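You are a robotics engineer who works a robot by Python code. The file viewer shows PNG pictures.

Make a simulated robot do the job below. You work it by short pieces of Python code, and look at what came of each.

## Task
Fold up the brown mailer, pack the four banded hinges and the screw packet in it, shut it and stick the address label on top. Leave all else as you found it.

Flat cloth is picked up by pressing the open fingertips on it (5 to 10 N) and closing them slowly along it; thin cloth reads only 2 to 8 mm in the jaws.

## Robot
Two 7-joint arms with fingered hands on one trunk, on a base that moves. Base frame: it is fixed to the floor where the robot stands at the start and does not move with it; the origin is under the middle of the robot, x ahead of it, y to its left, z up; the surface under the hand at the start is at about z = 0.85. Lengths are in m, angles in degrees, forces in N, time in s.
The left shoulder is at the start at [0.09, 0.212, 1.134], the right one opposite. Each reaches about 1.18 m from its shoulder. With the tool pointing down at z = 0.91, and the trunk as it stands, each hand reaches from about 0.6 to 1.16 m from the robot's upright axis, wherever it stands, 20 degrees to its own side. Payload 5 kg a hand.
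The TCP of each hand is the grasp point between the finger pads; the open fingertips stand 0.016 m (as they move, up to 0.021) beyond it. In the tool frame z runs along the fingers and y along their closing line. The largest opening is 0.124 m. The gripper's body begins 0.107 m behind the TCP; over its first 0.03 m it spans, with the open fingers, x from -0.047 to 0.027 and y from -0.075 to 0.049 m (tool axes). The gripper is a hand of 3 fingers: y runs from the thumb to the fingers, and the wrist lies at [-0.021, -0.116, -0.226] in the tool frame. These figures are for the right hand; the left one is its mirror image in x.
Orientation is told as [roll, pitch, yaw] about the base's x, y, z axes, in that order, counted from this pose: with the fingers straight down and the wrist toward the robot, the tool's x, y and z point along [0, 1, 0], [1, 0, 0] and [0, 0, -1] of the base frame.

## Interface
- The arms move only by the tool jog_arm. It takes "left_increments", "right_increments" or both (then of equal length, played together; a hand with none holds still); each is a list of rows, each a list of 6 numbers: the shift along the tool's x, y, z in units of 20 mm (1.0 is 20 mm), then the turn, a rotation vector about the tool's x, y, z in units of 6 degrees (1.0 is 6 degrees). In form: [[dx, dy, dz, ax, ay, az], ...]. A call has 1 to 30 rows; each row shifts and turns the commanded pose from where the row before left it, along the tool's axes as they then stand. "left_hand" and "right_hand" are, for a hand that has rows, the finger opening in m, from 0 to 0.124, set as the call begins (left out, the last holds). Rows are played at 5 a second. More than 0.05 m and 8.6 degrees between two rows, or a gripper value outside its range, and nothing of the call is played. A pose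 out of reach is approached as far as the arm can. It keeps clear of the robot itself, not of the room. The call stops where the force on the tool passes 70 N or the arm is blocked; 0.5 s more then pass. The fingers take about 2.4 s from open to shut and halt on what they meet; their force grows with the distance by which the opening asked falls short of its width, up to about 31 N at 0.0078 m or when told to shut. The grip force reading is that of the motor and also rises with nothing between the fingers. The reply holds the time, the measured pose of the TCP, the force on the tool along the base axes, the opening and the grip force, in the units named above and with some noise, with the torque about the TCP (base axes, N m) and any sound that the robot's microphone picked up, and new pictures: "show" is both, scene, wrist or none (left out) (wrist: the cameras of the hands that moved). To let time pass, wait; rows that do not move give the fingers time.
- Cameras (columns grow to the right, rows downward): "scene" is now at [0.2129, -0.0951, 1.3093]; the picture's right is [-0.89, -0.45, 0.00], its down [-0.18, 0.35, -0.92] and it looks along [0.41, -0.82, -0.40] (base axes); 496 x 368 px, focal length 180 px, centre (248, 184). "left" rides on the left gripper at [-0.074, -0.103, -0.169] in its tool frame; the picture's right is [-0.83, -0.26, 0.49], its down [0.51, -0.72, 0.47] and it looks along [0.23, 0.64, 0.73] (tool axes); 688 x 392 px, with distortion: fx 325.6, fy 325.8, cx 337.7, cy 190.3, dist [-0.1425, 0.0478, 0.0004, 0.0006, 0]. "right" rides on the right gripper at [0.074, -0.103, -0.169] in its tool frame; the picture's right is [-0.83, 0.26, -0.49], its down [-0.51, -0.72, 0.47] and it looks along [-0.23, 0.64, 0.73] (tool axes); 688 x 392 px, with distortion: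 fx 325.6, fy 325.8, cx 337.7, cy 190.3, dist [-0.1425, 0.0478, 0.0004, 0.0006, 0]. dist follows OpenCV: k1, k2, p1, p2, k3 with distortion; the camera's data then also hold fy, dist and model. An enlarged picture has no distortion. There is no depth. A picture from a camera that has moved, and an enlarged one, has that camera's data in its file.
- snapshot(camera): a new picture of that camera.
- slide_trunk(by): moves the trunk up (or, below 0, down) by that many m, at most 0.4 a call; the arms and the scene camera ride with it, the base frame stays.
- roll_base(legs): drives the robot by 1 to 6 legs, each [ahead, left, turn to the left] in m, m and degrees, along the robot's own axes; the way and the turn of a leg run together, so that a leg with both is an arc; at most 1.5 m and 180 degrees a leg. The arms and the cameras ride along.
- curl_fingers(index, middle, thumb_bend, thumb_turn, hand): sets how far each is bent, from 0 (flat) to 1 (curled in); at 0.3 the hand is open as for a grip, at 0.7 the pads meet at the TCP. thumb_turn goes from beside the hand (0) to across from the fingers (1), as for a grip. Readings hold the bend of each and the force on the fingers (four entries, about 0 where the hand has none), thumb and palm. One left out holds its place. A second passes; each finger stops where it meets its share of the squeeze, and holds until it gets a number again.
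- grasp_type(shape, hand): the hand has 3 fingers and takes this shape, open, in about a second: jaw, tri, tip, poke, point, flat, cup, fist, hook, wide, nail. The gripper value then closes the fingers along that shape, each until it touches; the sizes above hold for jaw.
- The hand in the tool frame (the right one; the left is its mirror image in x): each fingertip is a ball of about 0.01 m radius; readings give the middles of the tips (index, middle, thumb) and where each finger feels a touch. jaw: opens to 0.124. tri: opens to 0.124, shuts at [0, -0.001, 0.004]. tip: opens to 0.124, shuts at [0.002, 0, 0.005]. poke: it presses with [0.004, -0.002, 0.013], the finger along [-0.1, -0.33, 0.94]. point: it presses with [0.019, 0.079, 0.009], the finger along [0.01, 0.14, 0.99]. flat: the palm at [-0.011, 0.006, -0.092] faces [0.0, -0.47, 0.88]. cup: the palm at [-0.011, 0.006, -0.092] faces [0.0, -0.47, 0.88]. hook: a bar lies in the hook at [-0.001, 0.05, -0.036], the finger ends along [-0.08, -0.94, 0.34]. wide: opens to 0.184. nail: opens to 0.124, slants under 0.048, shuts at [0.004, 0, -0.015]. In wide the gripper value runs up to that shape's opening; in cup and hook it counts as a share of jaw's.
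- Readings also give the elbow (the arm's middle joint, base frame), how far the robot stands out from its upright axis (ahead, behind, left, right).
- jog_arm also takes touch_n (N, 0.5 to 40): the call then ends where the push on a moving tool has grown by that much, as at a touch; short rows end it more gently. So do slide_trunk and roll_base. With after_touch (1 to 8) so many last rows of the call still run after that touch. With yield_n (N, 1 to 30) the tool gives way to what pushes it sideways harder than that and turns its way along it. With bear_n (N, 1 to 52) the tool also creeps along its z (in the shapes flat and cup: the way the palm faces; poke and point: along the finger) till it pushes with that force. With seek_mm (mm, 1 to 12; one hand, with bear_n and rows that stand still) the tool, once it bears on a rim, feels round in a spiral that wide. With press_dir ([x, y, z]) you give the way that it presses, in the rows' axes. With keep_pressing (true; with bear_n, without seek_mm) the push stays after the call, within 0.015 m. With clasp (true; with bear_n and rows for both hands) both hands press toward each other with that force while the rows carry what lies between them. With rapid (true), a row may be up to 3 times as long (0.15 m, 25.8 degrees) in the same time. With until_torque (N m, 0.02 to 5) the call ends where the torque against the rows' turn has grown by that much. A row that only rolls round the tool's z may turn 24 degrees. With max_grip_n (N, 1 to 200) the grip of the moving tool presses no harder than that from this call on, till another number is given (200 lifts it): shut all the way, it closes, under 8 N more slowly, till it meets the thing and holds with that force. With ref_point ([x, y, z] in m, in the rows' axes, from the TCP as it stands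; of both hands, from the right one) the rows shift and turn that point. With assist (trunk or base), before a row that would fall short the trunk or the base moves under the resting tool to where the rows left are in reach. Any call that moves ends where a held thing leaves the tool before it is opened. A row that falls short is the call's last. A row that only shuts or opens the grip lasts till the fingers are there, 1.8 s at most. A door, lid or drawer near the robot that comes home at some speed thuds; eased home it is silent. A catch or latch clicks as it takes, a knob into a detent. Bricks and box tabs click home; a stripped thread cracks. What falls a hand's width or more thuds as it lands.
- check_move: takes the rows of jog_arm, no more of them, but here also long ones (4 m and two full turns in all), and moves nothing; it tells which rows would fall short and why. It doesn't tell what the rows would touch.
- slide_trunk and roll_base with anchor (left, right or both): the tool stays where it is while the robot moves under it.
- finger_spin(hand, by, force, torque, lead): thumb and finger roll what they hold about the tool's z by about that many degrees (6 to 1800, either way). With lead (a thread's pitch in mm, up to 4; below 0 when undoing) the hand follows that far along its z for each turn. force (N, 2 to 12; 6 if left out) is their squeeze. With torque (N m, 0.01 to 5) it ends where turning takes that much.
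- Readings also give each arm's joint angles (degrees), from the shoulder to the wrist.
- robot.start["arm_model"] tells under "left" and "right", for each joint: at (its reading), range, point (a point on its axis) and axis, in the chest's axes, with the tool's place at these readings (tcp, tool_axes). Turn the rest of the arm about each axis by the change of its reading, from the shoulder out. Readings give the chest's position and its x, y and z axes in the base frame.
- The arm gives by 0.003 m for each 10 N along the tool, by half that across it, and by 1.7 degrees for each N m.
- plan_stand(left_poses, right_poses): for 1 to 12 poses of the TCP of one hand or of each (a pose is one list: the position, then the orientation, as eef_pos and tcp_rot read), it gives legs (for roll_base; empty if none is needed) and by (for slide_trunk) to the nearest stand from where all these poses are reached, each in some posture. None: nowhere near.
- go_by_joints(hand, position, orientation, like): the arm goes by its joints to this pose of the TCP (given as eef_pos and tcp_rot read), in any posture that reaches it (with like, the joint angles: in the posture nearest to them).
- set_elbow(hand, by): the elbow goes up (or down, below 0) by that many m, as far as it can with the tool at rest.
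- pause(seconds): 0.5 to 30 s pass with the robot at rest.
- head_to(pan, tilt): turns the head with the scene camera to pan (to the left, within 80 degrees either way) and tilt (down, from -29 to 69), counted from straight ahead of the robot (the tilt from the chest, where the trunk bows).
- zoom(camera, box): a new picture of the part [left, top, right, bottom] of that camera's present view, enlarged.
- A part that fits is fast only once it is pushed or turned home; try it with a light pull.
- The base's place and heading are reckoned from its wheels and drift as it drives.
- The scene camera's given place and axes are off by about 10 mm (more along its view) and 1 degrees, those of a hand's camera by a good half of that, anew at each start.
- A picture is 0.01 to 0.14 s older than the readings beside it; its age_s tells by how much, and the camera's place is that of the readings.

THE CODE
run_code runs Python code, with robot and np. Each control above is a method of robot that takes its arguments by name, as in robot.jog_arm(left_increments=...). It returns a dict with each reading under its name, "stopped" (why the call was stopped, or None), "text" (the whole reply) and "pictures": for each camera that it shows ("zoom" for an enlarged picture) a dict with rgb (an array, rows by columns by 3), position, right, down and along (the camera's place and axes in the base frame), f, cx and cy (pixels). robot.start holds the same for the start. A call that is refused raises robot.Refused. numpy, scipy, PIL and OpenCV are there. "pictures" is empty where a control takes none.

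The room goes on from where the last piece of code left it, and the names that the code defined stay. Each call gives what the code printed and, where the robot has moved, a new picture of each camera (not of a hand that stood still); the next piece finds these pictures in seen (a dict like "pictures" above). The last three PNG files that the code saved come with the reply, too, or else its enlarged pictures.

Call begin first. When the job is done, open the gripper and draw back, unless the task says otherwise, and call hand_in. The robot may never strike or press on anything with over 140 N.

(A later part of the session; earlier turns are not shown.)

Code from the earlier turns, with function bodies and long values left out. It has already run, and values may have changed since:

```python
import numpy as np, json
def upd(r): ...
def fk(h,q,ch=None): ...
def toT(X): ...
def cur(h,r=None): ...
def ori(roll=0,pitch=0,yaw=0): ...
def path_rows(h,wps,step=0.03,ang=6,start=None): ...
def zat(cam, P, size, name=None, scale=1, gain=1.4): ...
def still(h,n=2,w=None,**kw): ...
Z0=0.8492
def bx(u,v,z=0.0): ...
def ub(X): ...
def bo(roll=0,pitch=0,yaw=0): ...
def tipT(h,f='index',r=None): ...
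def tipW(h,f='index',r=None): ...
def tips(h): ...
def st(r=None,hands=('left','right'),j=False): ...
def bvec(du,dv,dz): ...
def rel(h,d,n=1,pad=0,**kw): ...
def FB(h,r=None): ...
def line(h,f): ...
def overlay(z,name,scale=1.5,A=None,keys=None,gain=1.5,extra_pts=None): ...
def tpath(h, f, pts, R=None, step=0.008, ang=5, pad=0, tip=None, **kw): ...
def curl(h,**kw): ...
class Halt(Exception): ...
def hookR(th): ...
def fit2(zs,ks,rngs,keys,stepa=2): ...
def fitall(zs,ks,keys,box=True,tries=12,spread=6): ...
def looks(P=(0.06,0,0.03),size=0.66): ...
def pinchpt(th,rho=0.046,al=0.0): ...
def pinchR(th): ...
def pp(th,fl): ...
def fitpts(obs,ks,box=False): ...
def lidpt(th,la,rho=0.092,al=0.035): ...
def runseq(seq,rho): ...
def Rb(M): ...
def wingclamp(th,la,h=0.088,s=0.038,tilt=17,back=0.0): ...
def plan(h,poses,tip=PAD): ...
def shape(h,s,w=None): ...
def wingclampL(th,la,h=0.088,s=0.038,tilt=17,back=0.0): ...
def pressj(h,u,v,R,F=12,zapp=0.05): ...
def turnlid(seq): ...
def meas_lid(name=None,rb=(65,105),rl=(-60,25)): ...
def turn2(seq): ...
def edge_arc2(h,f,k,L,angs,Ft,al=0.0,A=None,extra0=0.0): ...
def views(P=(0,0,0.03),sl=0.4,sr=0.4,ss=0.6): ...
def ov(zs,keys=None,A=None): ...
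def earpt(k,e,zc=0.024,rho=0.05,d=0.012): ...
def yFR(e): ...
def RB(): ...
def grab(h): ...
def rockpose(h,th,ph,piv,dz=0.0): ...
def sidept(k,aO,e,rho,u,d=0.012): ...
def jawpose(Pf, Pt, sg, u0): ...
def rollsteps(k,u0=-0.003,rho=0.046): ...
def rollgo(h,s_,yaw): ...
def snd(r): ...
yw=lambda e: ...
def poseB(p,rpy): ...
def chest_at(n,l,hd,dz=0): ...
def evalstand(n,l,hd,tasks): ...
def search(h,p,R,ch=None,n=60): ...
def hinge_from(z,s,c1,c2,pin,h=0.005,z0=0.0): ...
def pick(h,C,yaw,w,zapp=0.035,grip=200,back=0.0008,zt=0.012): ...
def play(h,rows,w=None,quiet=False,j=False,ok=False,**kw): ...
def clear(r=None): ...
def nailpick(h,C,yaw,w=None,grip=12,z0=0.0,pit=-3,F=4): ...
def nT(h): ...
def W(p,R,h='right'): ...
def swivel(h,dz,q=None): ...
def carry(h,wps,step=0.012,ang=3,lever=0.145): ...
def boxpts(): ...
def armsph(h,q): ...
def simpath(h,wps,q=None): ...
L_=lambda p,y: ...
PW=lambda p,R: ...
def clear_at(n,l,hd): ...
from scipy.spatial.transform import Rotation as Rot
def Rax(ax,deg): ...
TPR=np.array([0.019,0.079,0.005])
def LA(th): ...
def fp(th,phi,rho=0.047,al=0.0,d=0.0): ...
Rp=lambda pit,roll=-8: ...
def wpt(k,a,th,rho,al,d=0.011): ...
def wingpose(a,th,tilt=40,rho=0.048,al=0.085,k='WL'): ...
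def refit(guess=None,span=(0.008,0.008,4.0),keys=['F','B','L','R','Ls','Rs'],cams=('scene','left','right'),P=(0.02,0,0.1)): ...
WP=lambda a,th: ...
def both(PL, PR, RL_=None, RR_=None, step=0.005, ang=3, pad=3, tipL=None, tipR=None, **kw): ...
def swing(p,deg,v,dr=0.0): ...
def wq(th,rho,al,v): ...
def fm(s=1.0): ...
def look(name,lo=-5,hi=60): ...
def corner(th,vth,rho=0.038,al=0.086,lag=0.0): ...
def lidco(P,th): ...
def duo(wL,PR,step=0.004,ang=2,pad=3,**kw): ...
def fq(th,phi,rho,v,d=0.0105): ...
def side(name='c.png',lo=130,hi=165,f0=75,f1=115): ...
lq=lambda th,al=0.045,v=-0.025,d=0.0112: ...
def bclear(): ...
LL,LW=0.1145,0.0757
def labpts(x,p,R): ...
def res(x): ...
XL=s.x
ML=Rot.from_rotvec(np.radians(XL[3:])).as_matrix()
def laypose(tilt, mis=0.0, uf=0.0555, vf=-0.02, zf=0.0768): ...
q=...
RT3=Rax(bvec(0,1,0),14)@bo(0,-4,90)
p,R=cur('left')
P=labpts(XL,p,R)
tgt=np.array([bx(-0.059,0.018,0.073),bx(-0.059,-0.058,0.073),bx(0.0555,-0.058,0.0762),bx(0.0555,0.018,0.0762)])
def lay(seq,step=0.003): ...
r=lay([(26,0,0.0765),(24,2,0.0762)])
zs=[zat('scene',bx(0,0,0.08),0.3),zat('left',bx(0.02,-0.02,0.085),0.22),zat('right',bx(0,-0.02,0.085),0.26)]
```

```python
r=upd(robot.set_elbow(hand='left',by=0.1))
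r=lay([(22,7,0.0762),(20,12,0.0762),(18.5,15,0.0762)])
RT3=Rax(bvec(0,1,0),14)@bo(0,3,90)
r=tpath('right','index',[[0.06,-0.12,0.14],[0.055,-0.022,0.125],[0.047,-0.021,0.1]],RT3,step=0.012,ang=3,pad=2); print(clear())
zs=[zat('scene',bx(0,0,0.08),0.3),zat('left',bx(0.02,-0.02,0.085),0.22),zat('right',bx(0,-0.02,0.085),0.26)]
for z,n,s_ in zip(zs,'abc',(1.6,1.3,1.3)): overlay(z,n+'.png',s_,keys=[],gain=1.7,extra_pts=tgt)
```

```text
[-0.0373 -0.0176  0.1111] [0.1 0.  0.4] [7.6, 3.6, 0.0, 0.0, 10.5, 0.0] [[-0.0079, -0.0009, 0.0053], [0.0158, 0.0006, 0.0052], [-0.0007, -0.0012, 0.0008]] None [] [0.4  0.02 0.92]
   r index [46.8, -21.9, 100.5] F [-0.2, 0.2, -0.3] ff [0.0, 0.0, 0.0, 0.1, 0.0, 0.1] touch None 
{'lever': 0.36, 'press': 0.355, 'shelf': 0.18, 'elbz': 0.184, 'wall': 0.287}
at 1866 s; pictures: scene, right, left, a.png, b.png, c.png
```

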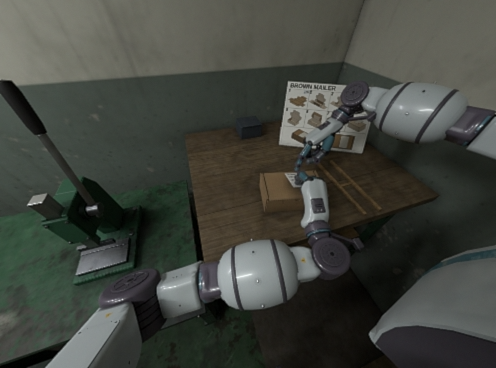

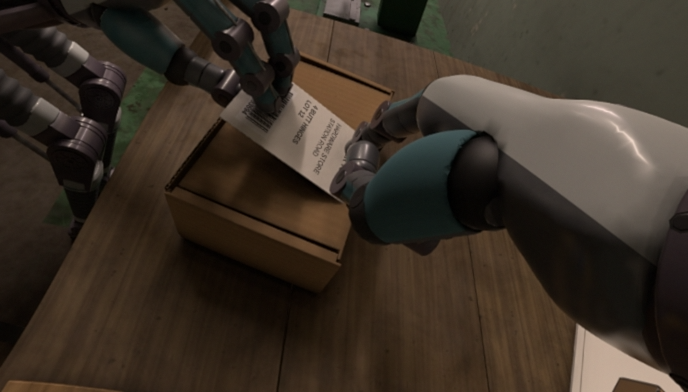

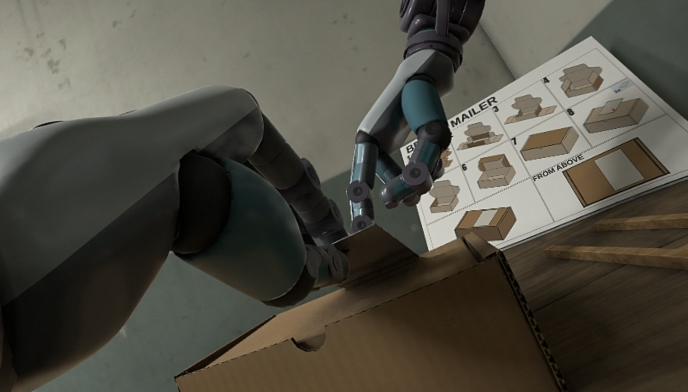

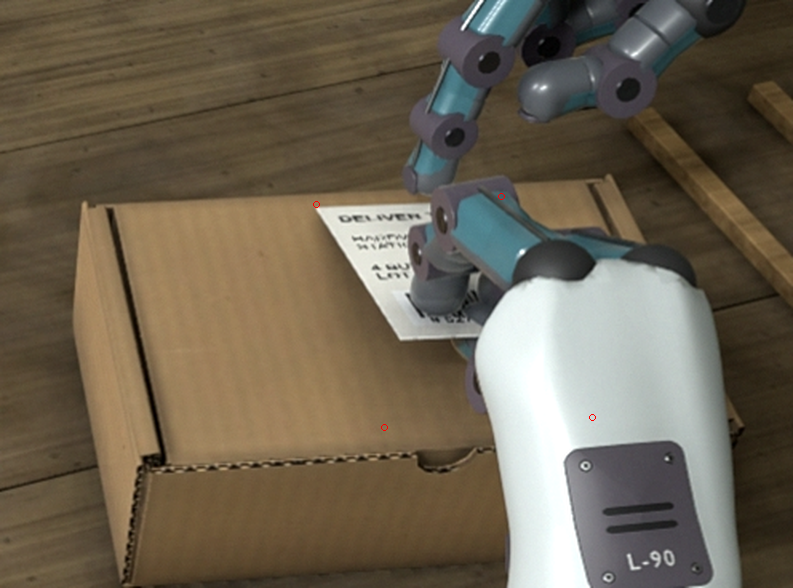

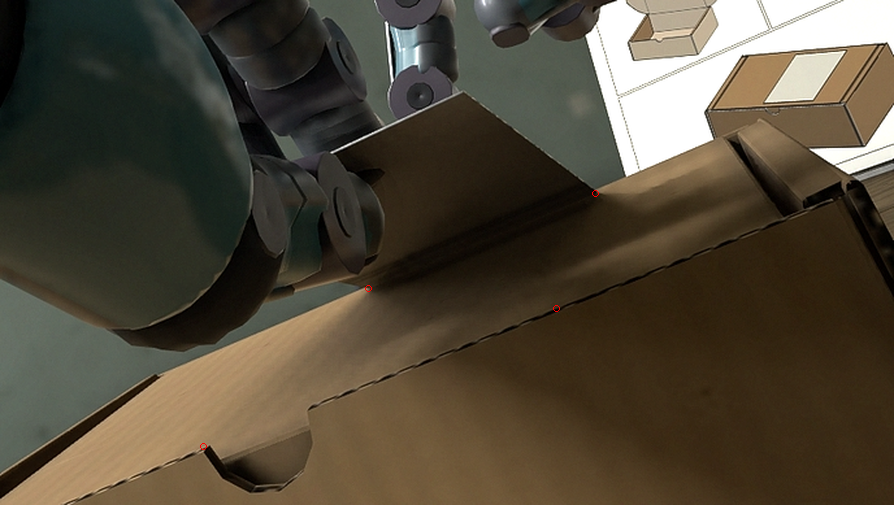

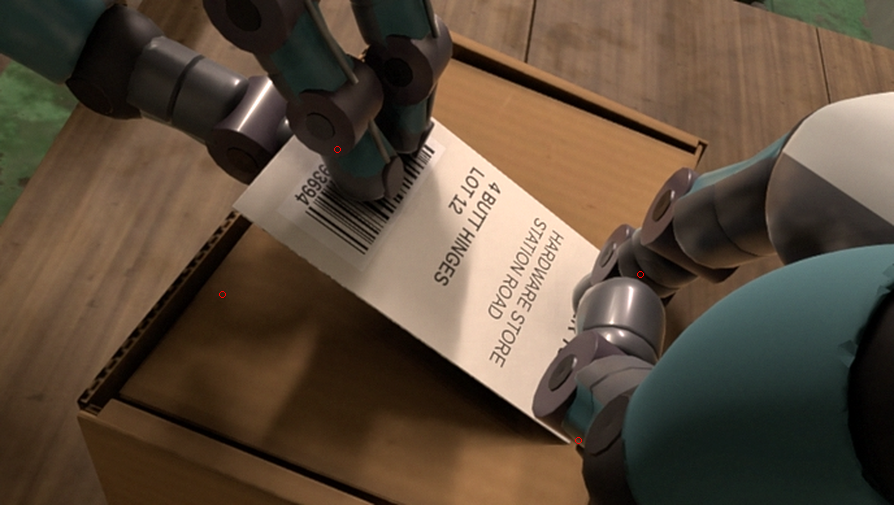

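```python
r=lay([(16,17,0.0762)])
r=tpath('right','index',[[0.0435,-0.021,0.083]],RT3,step=0.0015,touch_n=1.5)
r=still('right',4,bear_n=2.5,keep_pressing=True); line('right','index')
r=curl('left',index=0.6,middle=0.6); line('right','index'); tips('left')
z=zat('right',bx(0,-0.02,0.085),0.26); overlay(z,'a.png',1.3,keys=[],gain=1.7,extra_pts=tgt)
for d in (0.008,0.008,0.01,0.015):
    r=rel('left',bvec(-d,0,0),n=4,pad=2,quiet=True); print(ub(tipW('left','thumb')).round(4),FB('left').round(1),r['left_finger forces'],snd(r)); line('right','index')
zs=[zat('scene',bx(0,0,0.08),0.3),zat('right',bx(0,-0.02,0.085),0.26)]
for z,n,s_ in zip(zs,'bc',(1.6,1.3)): overlay(z,n+'.png',s_,keys=[],gain=1.7,extra_pts=tgt)
```

```text
[-0.0396 -0.0155  0.1053] [-0.2  0.2  0.7] [8.3, 3.2, 0.0, 0.0, 10.7, 0.0] [[-0.009, -0.0006, 0.0062], [0.0161, 0.0012, 0.0066], [-0.0006, -0.0016, 0.0009]] None [] [0.36 0.02 0.9 ]
   r index [44.8, -22.4, 88.9] F [1.0, -0.2, 1.3] ff [1.0, 0.0, 0.0, 0.0, 0.0, 0.0] touch [[0.0184, 0.0777, 0.0085], None, None] STOP
   STOPPED: stopped in row 11 (right hand): the force on the tool changed by as much as was asked; the commanded pose now lies on the row's line, as far along as the tool got
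   r index [44.3, -22.1, 87.7] F [0.4, 0.4, 1.5] ff [2.6, 0.1, 0.0, 0.0, 0.0, 0.1] touch [[0.0218, 0.0805, 0.0085], None, None] 
   left [[-0.0096, 0.0223, 0.0049], [0.0159, 0.0236, 0.0042], [-0.0003, -0.0088, 0.0032]] [0.62, 0.61, 0.71, 1.0] [0.0, 0.1, 0.1, 0.0, 0.4, 0.1]
   r index [44.5, -20.1, 87.7] F [0.4, -0.2, 2.2] ff [2.6, 0.0, 0.1, 0.0, 0.0, 0.0] touch [[0.0217, 0.0811, 0.0084], None, None] 
   left tips(box mm): [[-24.1, -23.8, 122.6], [-24.6, 1.8, 122.6], [-40.9, -16.4, 95.8]] ff [0.0, 0.1, 0.1, 0.0, 0.4, 0.1] bend [0.62, 0.61, 0.71, 1.0]
[-0.0497 -0.0163  0.0951] [-0.2  0.1 -0.5] [0.0, 0.0, 0.0, 0.0, 0.3, 0.0] []
   r index [44.4, -20.1, 87.7] F [0.4, 0.2, 2.6] ff [3.0, 0.0, 0.0, 0.1, 0.1, 0.0] touch [[0.0215, 0.081, 0.0074], None, None] 
[-0.0573 -0.0167  0.0948] [0.1 0.2 0. ] [0.1, 0.0, 0.1, 0.1, 0.4, 0.0] []
   r index [44.2, -20.8, 87.8] F [0.7, 1.2, 2.2] ff [2.2, 0.0, 0.0, 0.0, 0.1, 0.0] touch [[0.022, 0.0798, 0.0082], None, None] 
[-0.0706 -0.0168  0.0955] [-0.4 -0.   0. ] [0.0, 0.0, 0.0, 0.1, 0.3, 0.0] []
   r index [44.5, -20.3, 88.3] F [0.3, -0.1, 1.0] ff [2.5, 0.0, 0.0, 0.0, 0.0, 0.1] touch [[0.0173, 0.0792, 0.009], None, None] 
t=1879.5
  l p=[0.5569, -0.4796, 0.9541] rpy=[-6.5, -60.6, -4.5] F=[-0.0, -0.5, 0.1] w=0.0200 gf=0.2 el=[0.31, 0.01, 0.85] j=[58.0, -4.0, -93.0, 109.0, -61.0, -80.0, 76.0] ff=[0.1, 0.0, 0.0, 0.0, 0.0, 0.0]
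{'lever': 0.446, 'press': 0.423, 'shelf': 0.181, 'elbz': 0.111, 'wall': 0.287}
Traceback (most recent call last):
  File "code259", line 7, in <module>
    r=rel('left',bvec(-d,0,0),n=4,pad=2,quiet=True); print(ub(tipW('left','thumb')).round(4),FB('left').round(1),r['left_finger forces'],snd(r)); line('right','index')
  File "code27", line 10, in rel
    return play(h,[row]*n+[[0]*6]*pad,**kw)
  File "code148", line 15, in play
    if not ok: raise Halt(r['stopped'] or 'reach/clearance/lean')
               ^^^^^^^^^^^^^^^^^^^^^^^^^^^^^^^^^^^^^^^^^^^^^^^^^^
Halt: reach/clearance/lean
at 1880 s; pictures: scene, right, left, a.png
```

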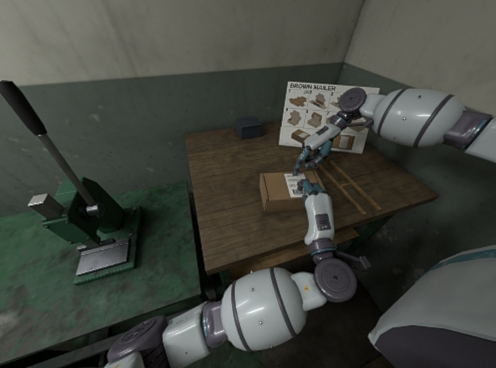

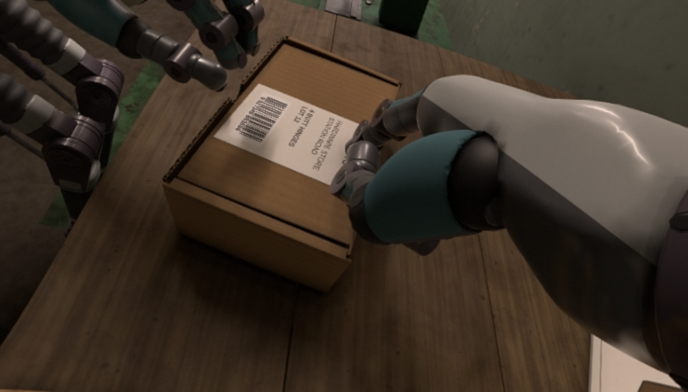

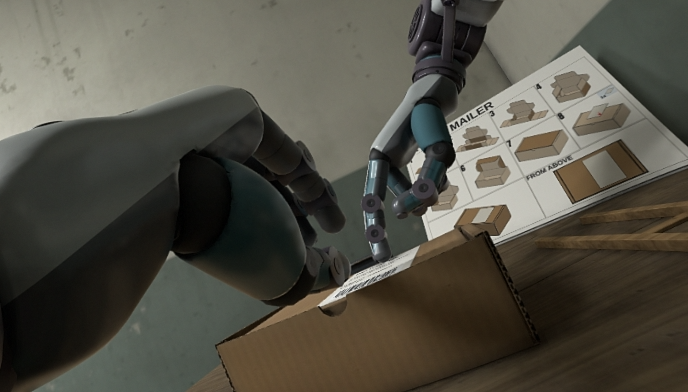

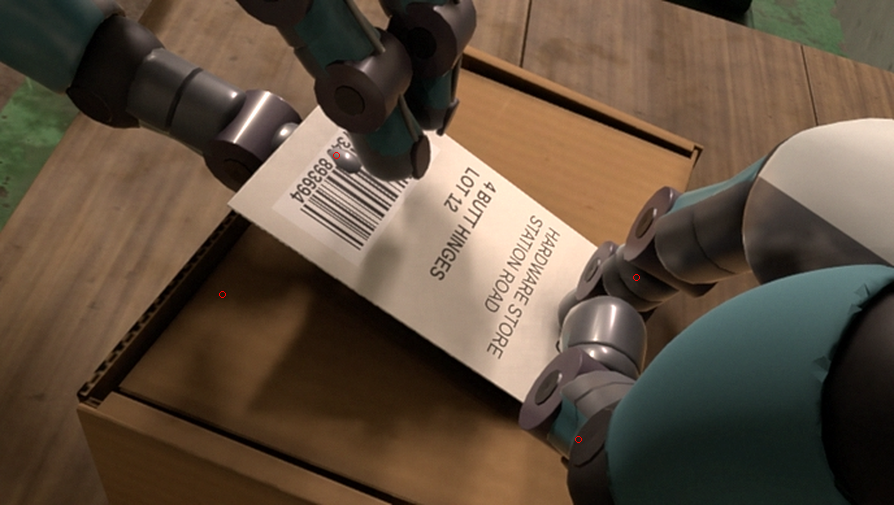

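```python
r=upd(robot.set_elbow(hand='left',by=0.18)); print(r['stopped'],clear()); line('right','index')
r=rel('left',[0,0,0.05],n=4,quiet=True); print(clear())
carry('left',[(bx(-0.08,0.1,0.19),bo(0,-40,-15)),(bx(-0.06,0.2,0.19),bo(0,-25,-40))],step=0.018,ang=4,lever=0.16); line('right','index')
zs=[zat('scene',bx(0,0,0.08),0.3),zat('left',bx(0.0,-0.02,0.075),0.28),zat('right',bx(0,-0.02,0.075),0.26)]
for z,n,s_ in zip(zs,'abc',(1.6,1.3,1.3)): overlay(z,n+'.png',s_,keys=[],gain=1.5,extra_pts=tgt)
```

```text
None {'lever': 0.316, 'press': 0.317, 'shelf': 0.181, 'elbz': 0.185, 'wall': 0.287}
   r index [44.6, -18.8, 84.8] F [0.8, -0.8, 2.2] ff [2.3, 0.0, 0.0, 0.0, 0.0, 0.1] touch [[0.0149, 0.0854, 0.0067], None, None] 
{'lever': 0.327, 'press': 0.327, 'shelf': 0.181, 'elbz': 0.232, 'wall': 0.287}
[ 0.581 -0.368  0.189] 0.02 0.0 None el [0.43 0.18 1.  ] {'lever': 0.29, 'press': 0.245, 'shelf': 0.181, 'elbz': 0.263, 'wall': 0.287}
[ 0.623 -0.272  0.191] 0.02 0.1 None el [0.41 0.33 1.16] {'lever': 0.296, 'press': 0.258, 'shelf': 0.181, 'elbz': 0.351, 'wall': 0.287}
   r index [44.7, -20.6, 84.4] F [1.7, -1.2, 2.5] ff [2.8, 0.0, 0.1, 0.0, 0.0, 0.0] touch [[0.0157, 0.0843, 0.0078], None, None]
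at 1887 s; pictures: scene, right, left, a.png, b.png, c.png
```

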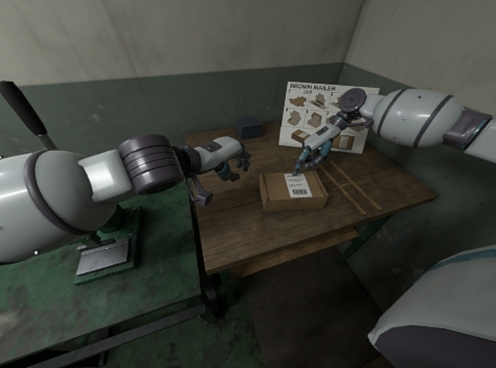

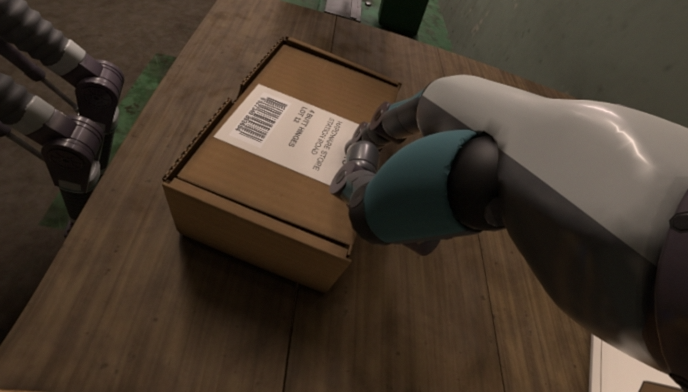

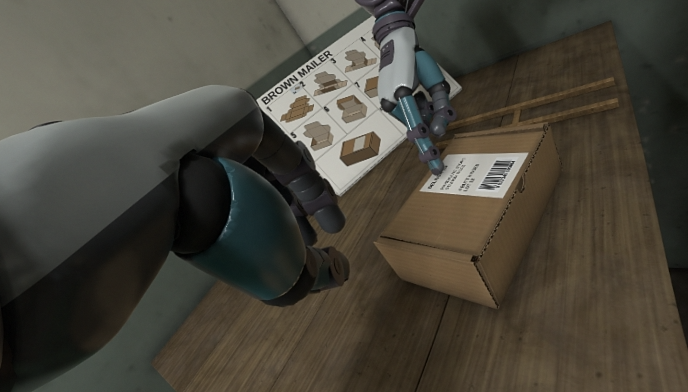

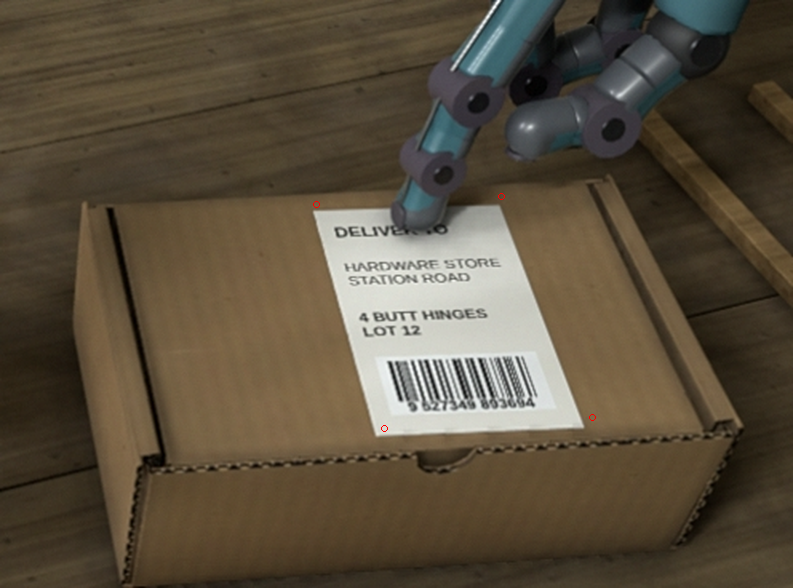

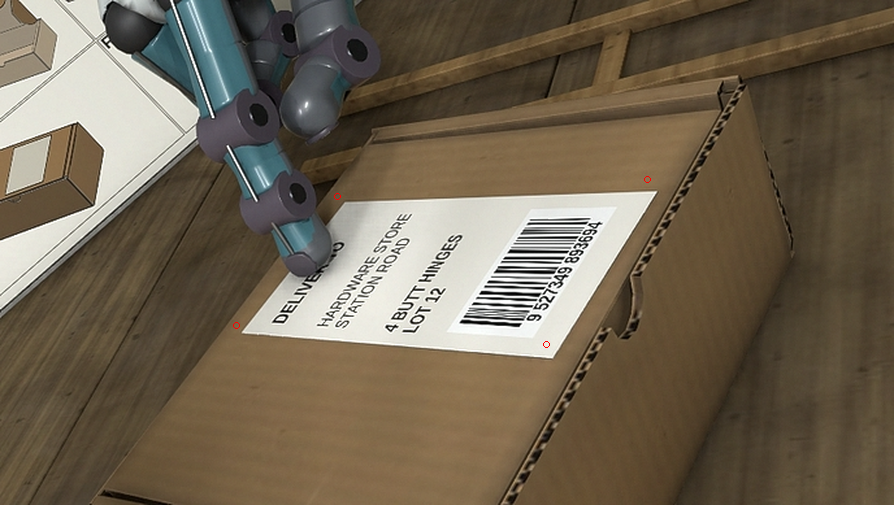

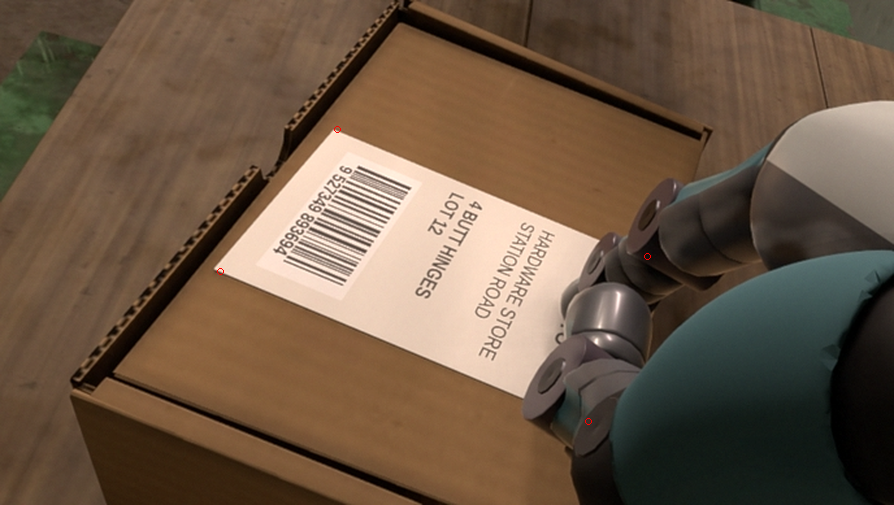

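```python
r=still('right',5,bear_n=7); line('right','index'); print(snd(r))
RT4=Rax(bvec(0,1,0),4)@bo(0,6,90)
def lidz(u): return 0.0755-(0.065-u)*0.033
def dab(u,v,F=8):
    z=lidz(u)+0.009; c=ub(tipW('right','index')); t=tipT('right')
    rows=path_rows('right',[(bx(c[0],c[1],c[2]+0.008)-cur('right')[1]@t,cur('right')[1]),(bx(u,v,z+0.009)-RT4@t,RT4),(bx(u,v,z+0.004)-RT4@t,RT4)],0.008,3)+[[0]*6]
    play('right',rows,quiet=True)
    r=rel('right',[0,0,-0.009],n=6,touch_n=2,quiet=True); r=still('right',7,bear_n=F)
    print(ub(tipW('right','index')).round(4),FB('right').round(1),r['right_finger forces'][0],snd(r))
for u,v in ((0.02,-0.019),(-0.003,-0.019),(-0.027,-0.019),(-0.05,-0.019)): dab(u,v)
zs=[zat('scene',bx(0,0,0.08),0.3),zat('left',bx(0.0,-0.02,0.075),0.28)]
for z,n,s_ in zip(zs,'ab',(1.6,1.3)): overlay(z,n+'.png',s_,keys=[],gain=1.5,extra_pts=tgt)
```

```text
r index [43.2, -20.2, 84.5] F [0.5, -1.8, 5.2] ff [5.1, 0.0, 0.1, 0.1, 0.0, 0.1] touch [[0.0148, 0.0865, 0.0071], None, None] 
[]
[ 0.0206 -0.017   0.0843] [ 0.5 -1.   6.1] 6.7 []
[-0.0022 -0.0199  0.0838] [ 0.5 -1.8  6.9] 7.4 []
[-0.0292 -0.0166  0.0838] [ 0.1 -1.9  7. ] 6.3 []
[-0.0491 -0.0219  0.0807] [ 0.8 -1.6  6. ] 8.1 []
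at 1905 s; pictures: scene, right, a.png, b.png
```

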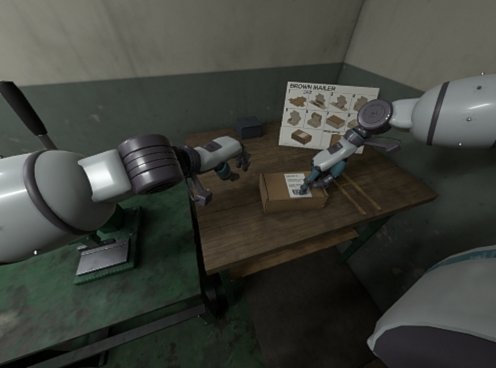

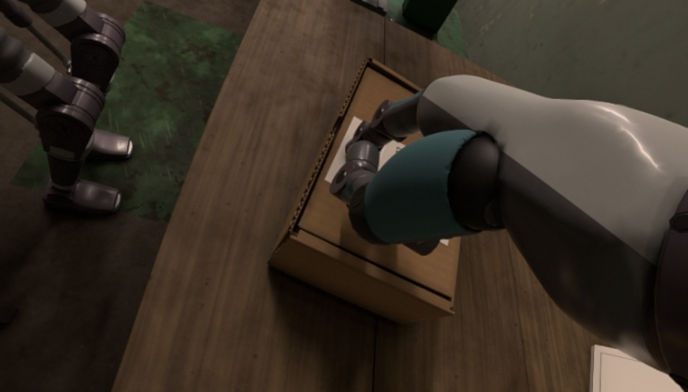

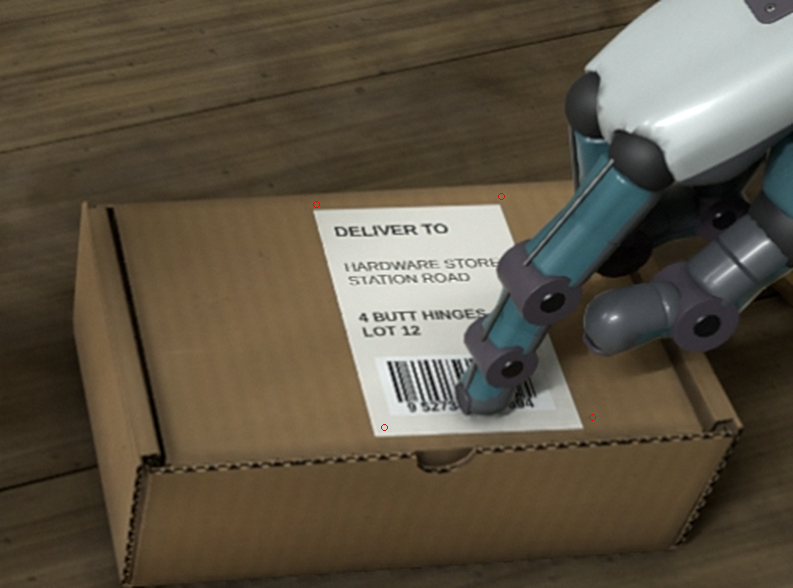

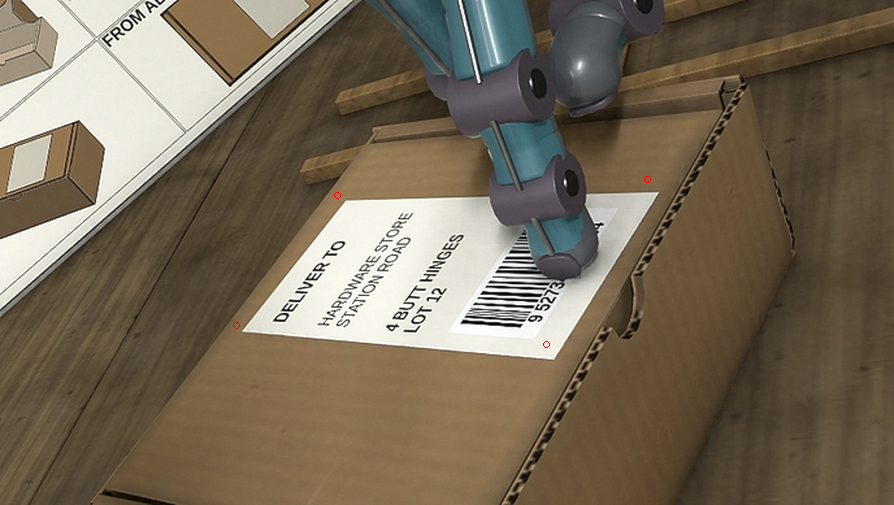

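```python
for u,v in [(u,0.008) for u in (-0.05,-0.027,-0.003,0.021,0.045)]+[(0.045,-0.019)]+[(u,-0.046) for u in (0.045,0.021,-0.003,-0.027,-0.05)]+[(-0.003,-0.019)]: dab(u,v,10)
r=still('right',8,bear_n=13); line('right','index')
r=still('right',6,bear_n=2.5); line('right','index')
z0=zat('scene',bx(0,0,0.08),0.3)
r=rel('right',bvec(0.035,0,0.001),n=10,bear_n=2.5,quiet=True); line('right','index')
r=rel('right',bvec(-0.07,0,-0.002),n=18,bear_n=2.5,quiet=True); line('right','index')
r=rel('right',[0,0,0.04],n=4,quiet=True)
zs=[zat('scene',bx(0,0,0.08),0.3),zat('left',bx(0.0,-0.02,0.075),0.28)]
for z,n,s_ in zip(zs,'ab',(1.6,1.3)): overlay(z,n+'.png',s_,keys=[],gain=1.5,extra_pts=tgt)
```

```text
[-0.0507  0.0103  0.0814] [ 0.4 -1.6  7.6] 9.0 []
[-0.0281  0.0083  0.0828] [-0.3 -0.9  8. ] 10.8 []
[-0.0038  0.0078  0.0843] [-0.4 -2.1  7.8] 10.3 []
[0.0226 0.0071 0.0847] [ 0.5 -1.8  7.6] 8.6 []
[0.0434 0.007  0.0857] [ 2.1 -1.8  8.3] 9.0 []
[ 0.0449 -0.0196  0.0844] [ 0.3 -2.4  8. ] 8.9 []
[ 0.0442 -0.0473  0.0852] [ 0.3 -1.7  7.9] 9.3 []
[ 0.0223 -0.0436  0.0831] [ 0.7 -2.   8. ] 9.6 []
[-0.006  -0.0454  0.0837] [-0.1 -0.9  8. ] 9.9 []
[-0.0263 -0.0455  0.0824] [-0.3 -2.   8.6] 9.7 []
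[-0.0491 -0.0471  0.0816] [ 0.4 -2.4  8.1] 9.3 []
[-0.004  -0.0168  0.0833] [ 0.9 -1.7  8.5] 9.8 []
   r index [-4.4, -16.8, 83.9] F [1.6, -2.7, 12.1] ff [12.5, 0.0, 0.0, 0.0, 0.0, 0.0] touch [[0.0155, 0.0861, 0.0071], None, None] 
   r index [-5.6, -17.2, 83.1] F [0.8, -0.5, 5.2] ff [2.6, 0.0, 0.1, 0.1, 0.0, 0.0] touch [[0.0144, 0.0846, 0.0088], None, None] 
   r index [29.4, -18.3, 84.5] F [-1.9, 0.0, 3.1] ff [3.6, 0.0, 0.0, 0.0, 0.0, 0.1] touch [[0.014, 0.0842, 0.0082], None, None] 
   r index [-38.8, -19.6, 82.7] F [0.4, -0.1, 1.9] ff [2.1, 0.0, 0.1, 0.1, 0.0, 0.0] touch [[0.0151, 0.0839, 0.0075], None, None]
at 1968 s; pictures: scene, right, a.png, b.png
```

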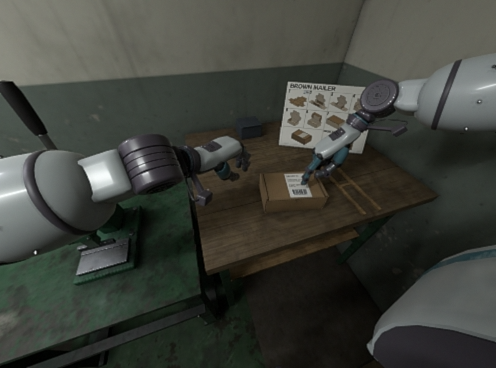

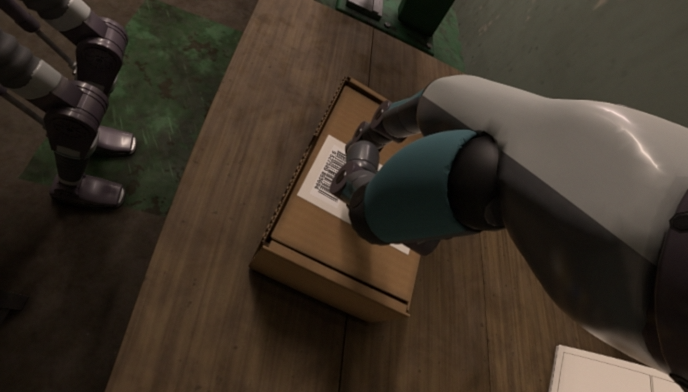

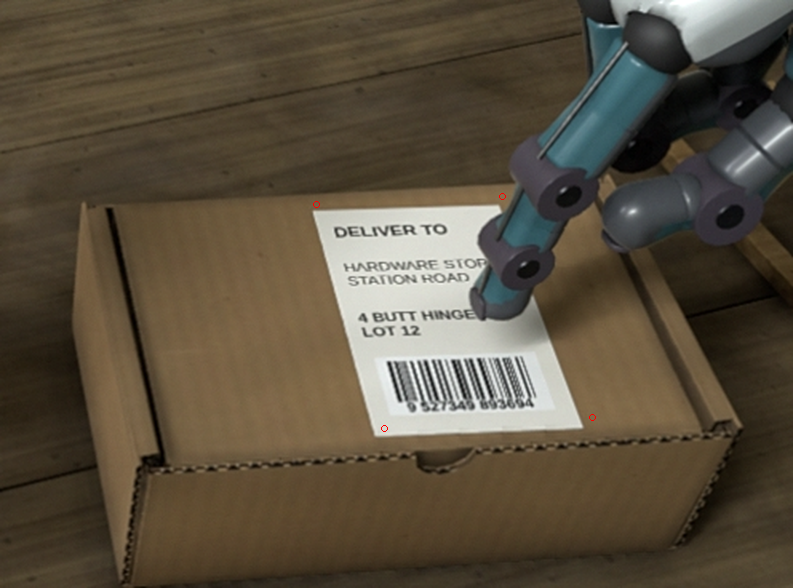

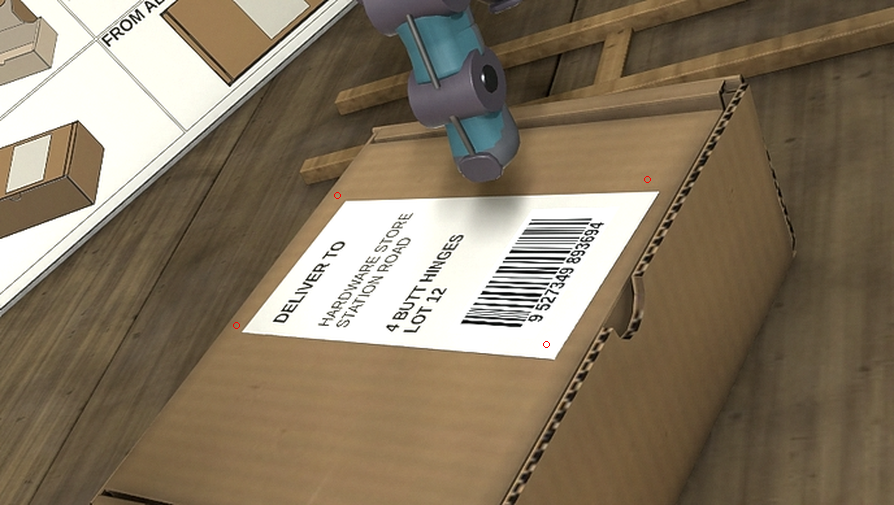

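```python
carry('right',[(np.array([0.64,-0.66,Z0+0.16]),ori(2,2,80)),(np.array([0.67,-0.76,Z0+0.17]),ori(3,0,82))],step=0.015)
carry('left',[(np.array([0.58,-0.17,Z0+0.22]),ori(0,-15,-55))],step=0.018,ang=4,lever=0.16)
shape('right','jaw',0.12); shape('left','jaw',0.12)
r=upd(robot.pause(seconds=20)); st(j=True); print(snd(r))
zs=[zat('scene',bx(0,0,0.05),0.33),zat('scene',[0.85,-0.6,Z0+0.05],1.3),zat('right',bx(0,0,0.05),0.33)]
for z,n,s_ in zip(zs,'abc',(1.8,1.8,1.3)): overlay(z,n+'.png',s_,keys=[],gain=1.5)
```

```text
[ 0.637 -0.658  0.16 ] 0.1194 0.1 None el [ 0.23 -0.85  1.35] {'lever': 0.298, 'press': 0.26, 'shelf': 0.143, 'elbz': 0.416, 'wall': 0.269}
[ 0.672 -0.764  0.173] 0.1194 0.1 None el [ 0.25 -0.85  1.31] {'lever': 0.298, 'press': 0.26, 'shelf': 0.152, 'elbz': 0.416, 'wall': 0.221}
[ 0.577 -0.171  0.22 ] 0.02 0.0 None el [0.35 0.4  1.24] {'lever': 0.32, 'press': 0.319, 'shelf': 0.152, 'elbz': 0.461, 'wall': 0.221}
t=2002.6
  l p=[0.5772, -0.1717, 1.0687] rpy=[0.0, -15.2, -54.7] F=[-0.5, -0.3, -0.1] w=0.1168 gf=0.0 el=[0.35, 0.4, 1.24] j=[113.0, 41.0, -87.0, 130.0, 66.0, -44.0, 30.0] ff=[0.0, 0.0, 0.0, 0.0, 0.0, 0.0]
  r p=[0.6722, -0.7646, 1.0213] rpy=[2.5, 0.6, 81.9] F=[0.2, -0.2, -0.7] w=0.1168 gf=0.1 el=[0.25, -0.85, 1.31] j=[56.0, 98.0, -41.0, 83.0, 136.0, -80.0, -87.0] ff=[0.1, 0.1, 0.1, 0.0, 0.0, 0.1]
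  clear {'lever': 0.32, 'press': 0.319, 'shelf': 0.152, 'elbz': 0.461, 'wall': 0.221}
[]
at 2003 s; pictures: scene, right, left, a.png, b.png, c.png
```

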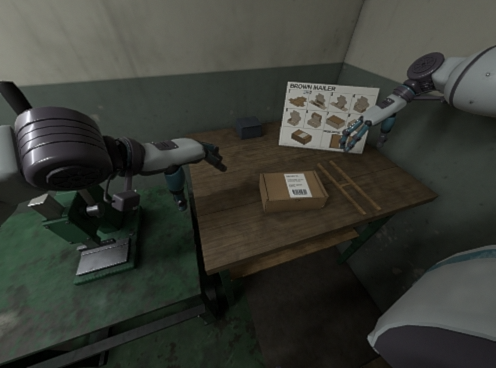

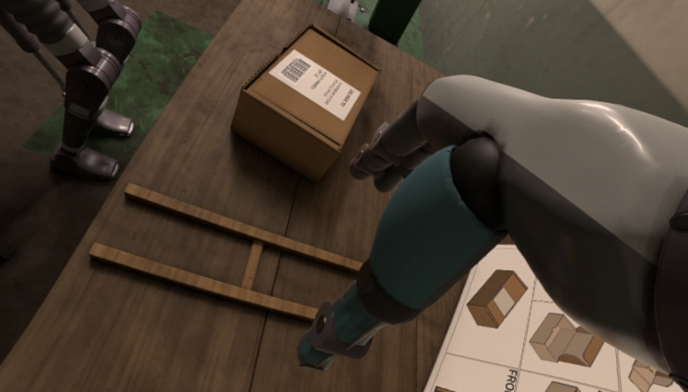

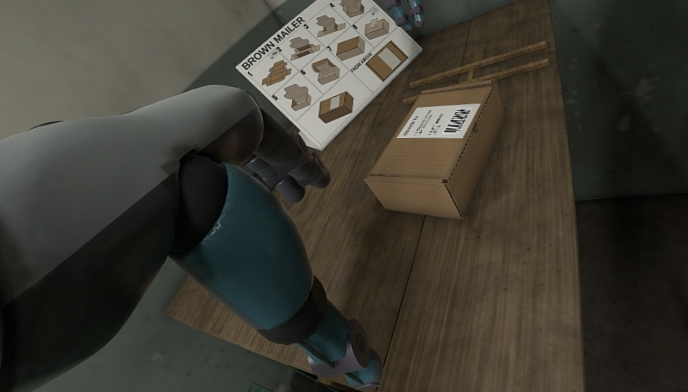

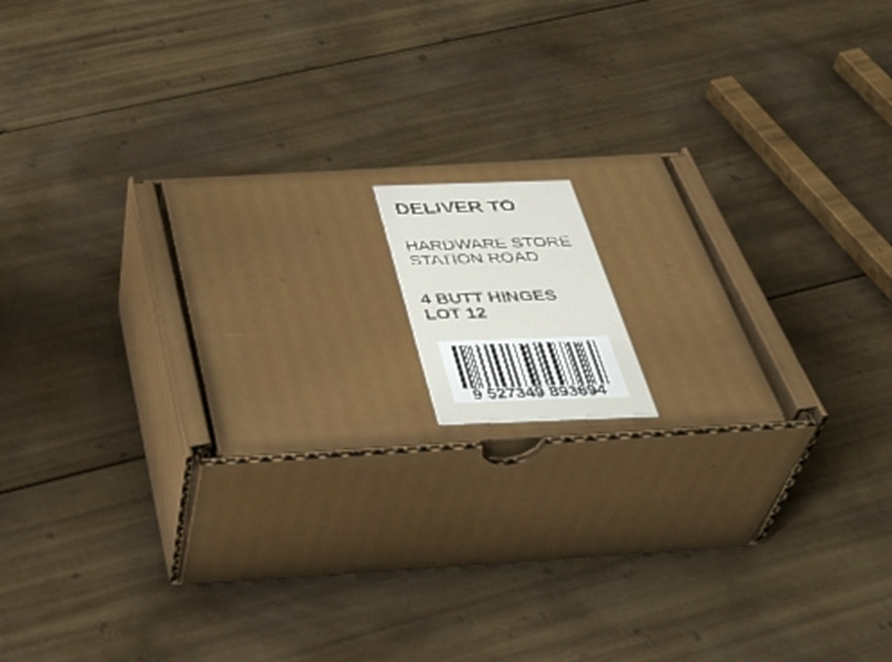

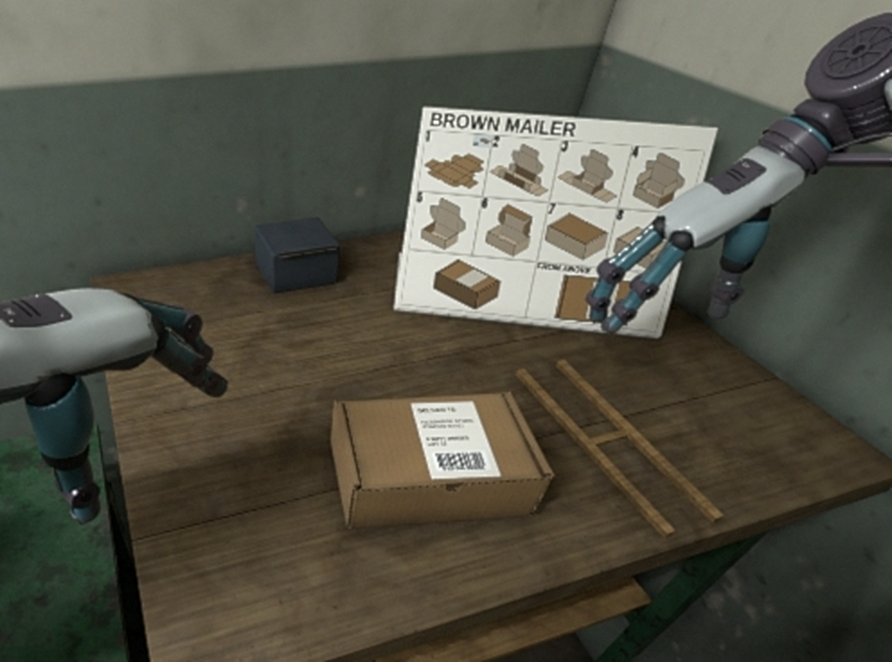

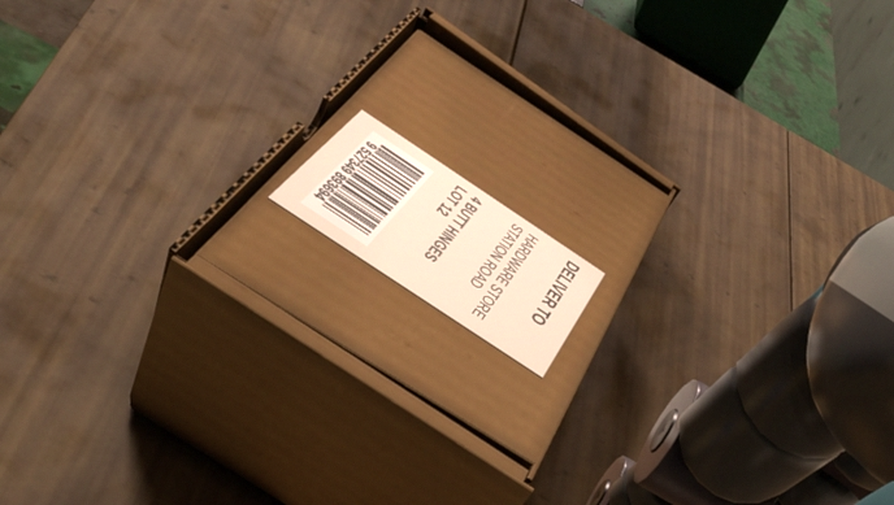

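Request:
hand_in()

```text
Handed in.
```

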